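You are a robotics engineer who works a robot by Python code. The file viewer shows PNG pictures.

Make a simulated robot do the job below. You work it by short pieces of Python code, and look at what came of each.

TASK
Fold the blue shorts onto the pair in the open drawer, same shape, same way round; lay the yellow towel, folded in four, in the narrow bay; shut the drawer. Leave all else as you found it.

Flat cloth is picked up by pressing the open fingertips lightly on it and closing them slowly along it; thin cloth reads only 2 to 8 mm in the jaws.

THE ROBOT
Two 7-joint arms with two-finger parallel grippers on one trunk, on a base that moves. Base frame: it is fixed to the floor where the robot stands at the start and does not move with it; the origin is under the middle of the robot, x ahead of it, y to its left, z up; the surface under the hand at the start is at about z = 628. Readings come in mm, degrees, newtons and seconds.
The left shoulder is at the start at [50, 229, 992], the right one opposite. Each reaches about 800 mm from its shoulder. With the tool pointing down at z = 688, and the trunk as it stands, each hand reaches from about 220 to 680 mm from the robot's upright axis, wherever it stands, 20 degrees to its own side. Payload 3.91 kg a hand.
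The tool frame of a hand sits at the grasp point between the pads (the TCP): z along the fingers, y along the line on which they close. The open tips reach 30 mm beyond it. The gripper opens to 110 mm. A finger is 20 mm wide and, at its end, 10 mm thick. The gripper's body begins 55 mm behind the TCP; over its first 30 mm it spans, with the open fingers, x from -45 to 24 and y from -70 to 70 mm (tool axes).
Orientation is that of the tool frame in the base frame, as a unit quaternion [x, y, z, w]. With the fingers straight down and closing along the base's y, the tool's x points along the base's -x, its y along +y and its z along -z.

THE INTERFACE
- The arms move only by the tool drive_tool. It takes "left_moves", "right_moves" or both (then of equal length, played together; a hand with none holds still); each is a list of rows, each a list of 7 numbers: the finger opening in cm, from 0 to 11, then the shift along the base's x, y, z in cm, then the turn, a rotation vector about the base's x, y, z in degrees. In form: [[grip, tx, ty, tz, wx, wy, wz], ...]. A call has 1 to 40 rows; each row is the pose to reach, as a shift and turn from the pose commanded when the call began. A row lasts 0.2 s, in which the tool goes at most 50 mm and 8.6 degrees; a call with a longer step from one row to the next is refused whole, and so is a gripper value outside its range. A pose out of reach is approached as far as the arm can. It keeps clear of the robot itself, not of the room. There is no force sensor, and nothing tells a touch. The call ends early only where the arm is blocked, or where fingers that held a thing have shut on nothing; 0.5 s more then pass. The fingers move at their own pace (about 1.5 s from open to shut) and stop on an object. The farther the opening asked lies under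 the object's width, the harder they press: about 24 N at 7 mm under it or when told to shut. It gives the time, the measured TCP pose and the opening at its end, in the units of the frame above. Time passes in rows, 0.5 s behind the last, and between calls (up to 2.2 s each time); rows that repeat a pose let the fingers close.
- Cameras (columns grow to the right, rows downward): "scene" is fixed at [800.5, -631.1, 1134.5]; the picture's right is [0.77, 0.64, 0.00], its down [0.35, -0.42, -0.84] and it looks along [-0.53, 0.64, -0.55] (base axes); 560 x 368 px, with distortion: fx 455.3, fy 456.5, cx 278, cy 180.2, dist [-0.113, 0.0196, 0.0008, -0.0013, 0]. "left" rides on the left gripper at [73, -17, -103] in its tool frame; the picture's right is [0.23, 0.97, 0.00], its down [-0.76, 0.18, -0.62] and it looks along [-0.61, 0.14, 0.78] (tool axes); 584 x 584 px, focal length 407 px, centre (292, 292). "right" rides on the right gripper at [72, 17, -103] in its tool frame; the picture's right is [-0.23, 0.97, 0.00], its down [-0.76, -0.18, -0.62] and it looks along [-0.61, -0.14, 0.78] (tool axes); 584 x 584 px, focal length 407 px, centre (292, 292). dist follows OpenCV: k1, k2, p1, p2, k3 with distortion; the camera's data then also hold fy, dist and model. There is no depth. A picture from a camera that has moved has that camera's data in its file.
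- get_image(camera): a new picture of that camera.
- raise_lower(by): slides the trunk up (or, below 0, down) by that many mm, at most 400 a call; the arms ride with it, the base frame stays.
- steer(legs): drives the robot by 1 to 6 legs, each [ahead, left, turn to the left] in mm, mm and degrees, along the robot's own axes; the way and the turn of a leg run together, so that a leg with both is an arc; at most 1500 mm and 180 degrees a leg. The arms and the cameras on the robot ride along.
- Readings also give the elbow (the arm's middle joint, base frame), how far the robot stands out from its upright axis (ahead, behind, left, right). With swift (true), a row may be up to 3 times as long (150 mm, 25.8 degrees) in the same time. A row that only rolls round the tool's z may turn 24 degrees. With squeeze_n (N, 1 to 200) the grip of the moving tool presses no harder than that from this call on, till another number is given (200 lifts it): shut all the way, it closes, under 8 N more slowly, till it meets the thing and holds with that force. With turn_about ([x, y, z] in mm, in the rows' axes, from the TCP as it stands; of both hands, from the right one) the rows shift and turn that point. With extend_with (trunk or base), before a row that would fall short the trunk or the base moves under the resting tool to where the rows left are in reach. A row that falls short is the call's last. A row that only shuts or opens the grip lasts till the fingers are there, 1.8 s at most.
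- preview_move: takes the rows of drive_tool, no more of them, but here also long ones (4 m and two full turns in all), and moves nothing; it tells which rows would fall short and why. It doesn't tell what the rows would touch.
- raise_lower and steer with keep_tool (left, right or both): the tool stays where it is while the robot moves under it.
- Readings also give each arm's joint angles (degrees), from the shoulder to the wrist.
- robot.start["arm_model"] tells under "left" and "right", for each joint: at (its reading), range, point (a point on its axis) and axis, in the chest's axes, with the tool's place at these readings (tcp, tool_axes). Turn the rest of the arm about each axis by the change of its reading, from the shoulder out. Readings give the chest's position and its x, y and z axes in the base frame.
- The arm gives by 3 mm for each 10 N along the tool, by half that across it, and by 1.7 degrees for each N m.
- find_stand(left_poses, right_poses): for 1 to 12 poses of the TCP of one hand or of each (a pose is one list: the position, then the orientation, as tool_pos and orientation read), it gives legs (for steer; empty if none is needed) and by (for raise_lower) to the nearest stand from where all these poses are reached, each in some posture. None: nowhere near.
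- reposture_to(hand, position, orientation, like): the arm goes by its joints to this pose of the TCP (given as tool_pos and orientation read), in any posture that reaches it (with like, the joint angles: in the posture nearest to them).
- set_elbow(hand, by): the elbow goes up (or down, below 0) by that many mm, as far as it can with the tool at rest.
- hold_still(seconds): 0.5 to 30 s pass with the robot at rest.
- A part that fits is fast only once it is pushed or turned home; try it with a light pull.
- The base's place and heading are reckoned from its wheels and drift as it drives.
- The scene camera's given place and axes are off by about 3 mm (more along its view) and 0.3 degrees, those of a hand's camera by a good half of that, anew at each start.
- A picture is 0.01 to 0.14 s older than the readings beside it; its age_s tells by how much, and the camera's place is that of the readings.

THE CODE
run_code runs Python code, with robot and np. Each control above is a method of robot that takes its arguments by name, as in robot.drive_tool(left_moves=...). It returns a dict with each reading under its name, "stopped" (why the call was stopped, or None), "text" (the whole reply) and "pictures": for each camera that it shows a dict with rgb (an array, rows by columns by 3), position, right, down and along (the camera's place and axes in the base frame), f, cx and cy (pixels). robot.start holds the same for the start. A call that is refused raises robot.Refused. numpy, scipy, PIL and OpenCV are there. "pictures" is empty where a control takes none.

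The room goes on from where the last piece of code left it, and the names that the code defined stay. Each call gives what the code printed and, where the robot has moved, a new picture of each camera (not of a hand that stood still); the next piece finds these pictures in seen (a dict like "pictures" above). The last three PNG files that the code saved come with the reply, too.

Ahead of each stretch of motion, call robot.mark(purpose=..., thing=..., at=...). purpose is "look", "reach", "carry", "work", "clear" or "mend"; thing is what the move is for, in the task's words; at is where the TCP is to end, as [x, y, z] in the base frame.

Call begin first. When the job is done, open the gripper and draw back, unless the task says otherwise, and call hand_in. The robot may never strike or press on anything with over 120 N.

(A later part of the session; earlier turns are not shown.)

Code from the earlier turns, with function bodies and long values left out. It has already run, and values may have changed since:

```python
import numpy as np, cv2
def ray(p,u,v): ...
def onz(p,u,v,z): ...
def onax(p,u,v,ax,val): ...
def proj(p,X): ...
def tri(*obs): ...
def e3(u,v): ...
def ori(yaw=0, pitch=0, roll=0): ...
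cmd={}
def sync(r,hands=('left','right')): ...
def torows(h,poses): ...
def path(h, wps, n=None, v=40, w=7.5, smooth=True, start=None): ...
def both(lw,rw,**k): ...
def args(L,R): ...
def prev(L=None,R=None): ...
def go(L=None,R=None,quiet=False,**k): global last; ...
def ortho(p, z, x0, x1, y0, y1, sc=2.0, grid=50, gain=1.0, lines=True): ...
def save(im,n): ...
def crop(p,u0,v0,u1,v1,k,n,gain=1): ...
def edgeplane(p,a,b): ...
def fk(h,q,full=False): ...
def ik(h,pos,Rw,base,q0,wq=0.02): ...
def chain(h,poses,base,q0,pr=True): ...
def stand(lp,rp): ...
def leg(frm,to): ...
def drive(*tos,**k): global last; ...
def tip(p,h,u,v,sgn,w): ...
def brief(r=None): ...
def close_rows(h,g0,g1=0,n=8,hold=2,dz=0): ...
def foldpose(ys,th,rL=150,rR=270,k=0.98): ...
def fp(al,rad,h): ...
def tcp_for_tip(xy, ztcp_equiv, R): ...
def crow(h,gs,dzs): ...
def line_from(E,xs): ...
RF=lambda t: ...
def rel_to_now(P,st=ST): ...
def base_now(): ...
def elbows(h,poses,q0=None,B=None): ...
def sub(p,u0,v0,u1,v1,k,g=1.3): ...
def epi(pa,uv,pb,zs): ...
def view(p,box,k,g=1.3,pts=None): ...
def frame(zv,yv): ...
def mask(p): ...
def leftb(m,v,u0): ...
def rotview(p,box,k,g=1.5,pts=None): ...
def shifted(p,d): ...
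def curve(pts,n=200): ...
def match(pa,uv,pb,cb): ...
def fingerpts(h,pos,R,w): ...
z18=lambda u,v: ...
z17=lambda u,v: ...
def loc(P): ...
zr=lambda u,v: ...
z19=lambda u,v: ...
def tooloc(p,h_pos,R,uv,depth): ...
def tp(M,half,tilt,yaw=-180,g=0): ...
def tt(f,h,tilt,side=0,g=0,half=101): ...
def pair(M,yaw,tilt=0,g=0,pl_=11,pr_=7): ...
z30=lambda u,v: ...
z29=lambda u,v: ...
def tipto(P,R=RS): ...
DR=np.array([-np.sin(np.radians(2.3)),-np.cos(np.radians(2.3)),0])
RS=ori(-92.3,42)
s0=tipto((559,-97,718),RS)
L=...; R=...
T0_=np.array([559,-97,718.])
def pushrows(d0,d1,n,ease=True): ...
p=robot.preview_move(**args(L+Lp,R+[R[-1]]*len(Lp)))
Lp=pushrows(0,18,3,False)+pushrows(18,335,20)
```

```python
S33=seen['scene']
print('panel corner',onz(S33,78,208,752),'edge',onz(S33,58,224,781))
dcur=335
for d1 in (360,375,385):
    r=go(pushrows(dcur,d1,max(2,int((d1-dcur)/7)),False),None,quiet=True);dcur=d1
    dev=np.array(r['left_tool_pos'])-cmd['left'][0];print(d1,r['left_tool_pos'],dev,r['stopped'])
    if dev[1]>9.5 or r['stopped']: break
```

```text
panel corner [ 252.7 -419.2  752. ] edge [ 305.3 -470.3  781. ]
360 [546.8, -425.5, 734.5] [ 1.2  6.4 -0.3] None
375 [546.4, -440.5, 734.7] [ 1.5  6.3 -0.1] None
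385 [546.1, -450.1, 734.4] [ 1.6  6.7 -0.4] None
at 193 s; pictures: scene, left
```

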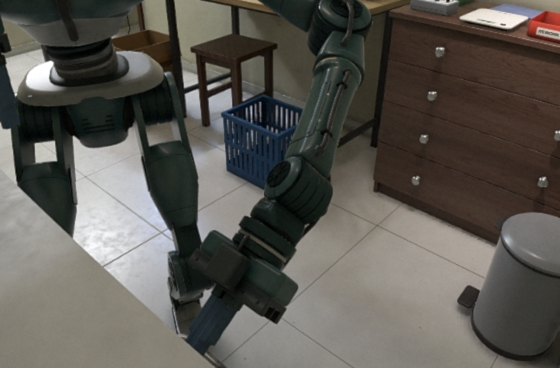

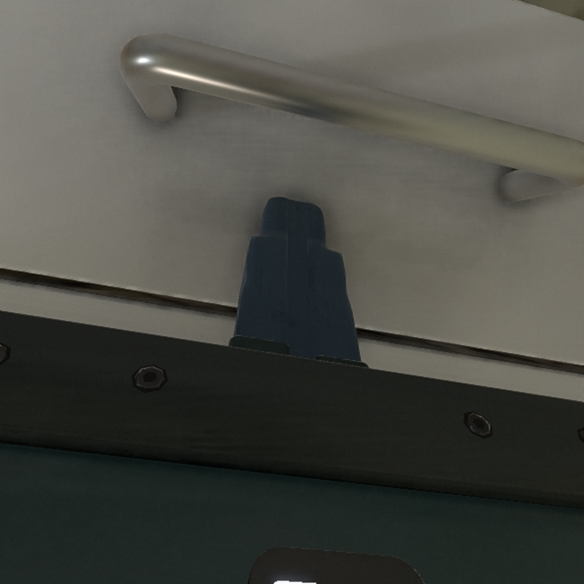

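```python
for d1 in (391,397,403,409,415,421):
    r=go(pushrows(dcur,d1,1,False),None,quiet=True);dcur=d1
    dev=np.array(r['left_tool_pos'])-cmd['left'][0];print(d1,r['left_tool_pos'],dev,r['stopped'])
    if dev[1]>9.0 or r['stopped']: break
```

```text
391 [545.8, -454.3, 734.6] [ 1.5  8.5 -0.2] None
397 [545.8, -454.4, 734.7] [ 1.7 14.4 -0.1] None
at 194 s; pictures: scene, left
```

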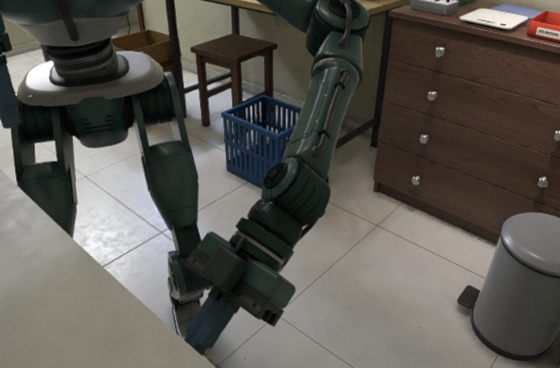

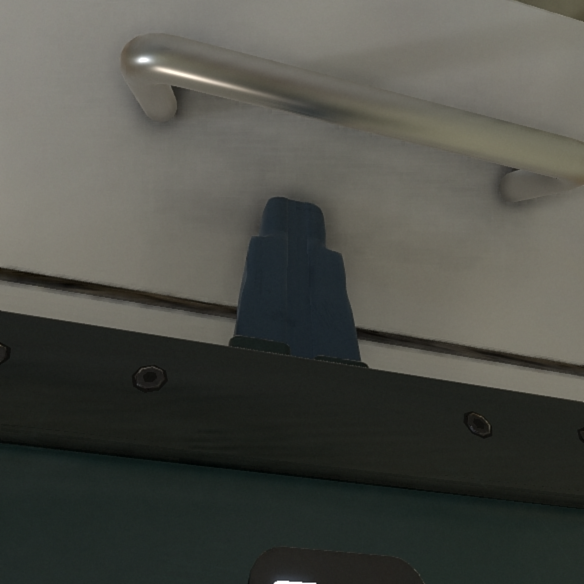

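```python
p0=cmd['left'][0]
L=path('left',[(p0+[1,45,8],None,0),(p0+[-20,130,70],ori(-90,45),7),([470,-260,880],ori(-85,30),11)],v=30)
R=path('right',[([215,-480,935],None,11)],n=len(L))
p=robot.preview_move(**args(L,None));print(p['text'])
if 'every row' in p['text']:
    robot.mark(purpose="clear",thing="the drawer",at=[470,-260,880])
    r=go(L,None,quiet=True);brief()
```

```text
every row is in reach
left [470.5, -259.0, 881.0] dev [0.5 1.  1. ] w 109.9 q [ 108.   70. -116.  121.   93.  -49.   -5.]
right [220.2, -489.7, 930.1] dev [0.2 0.3 0.1] w 79.4 q [ 116.   36. -107.  125.  -73.   77.  -56.]
t 196.9 chest [-14.8, -228.5, 1070.1] base [-16.9, -227.4, -31.2]
at 197 s; pictures: scene, left
```

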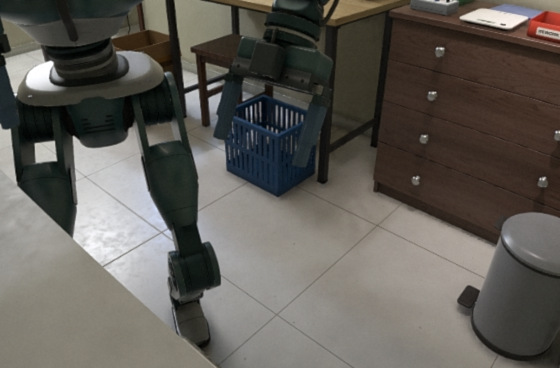

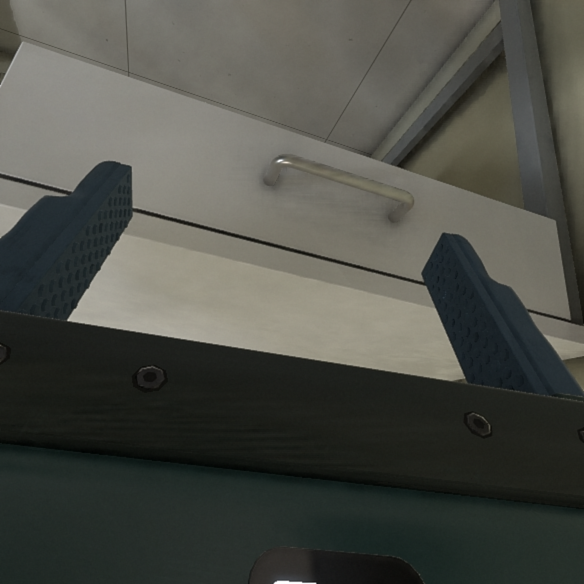

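Request:
hand_in()

```text
Handed in.
```

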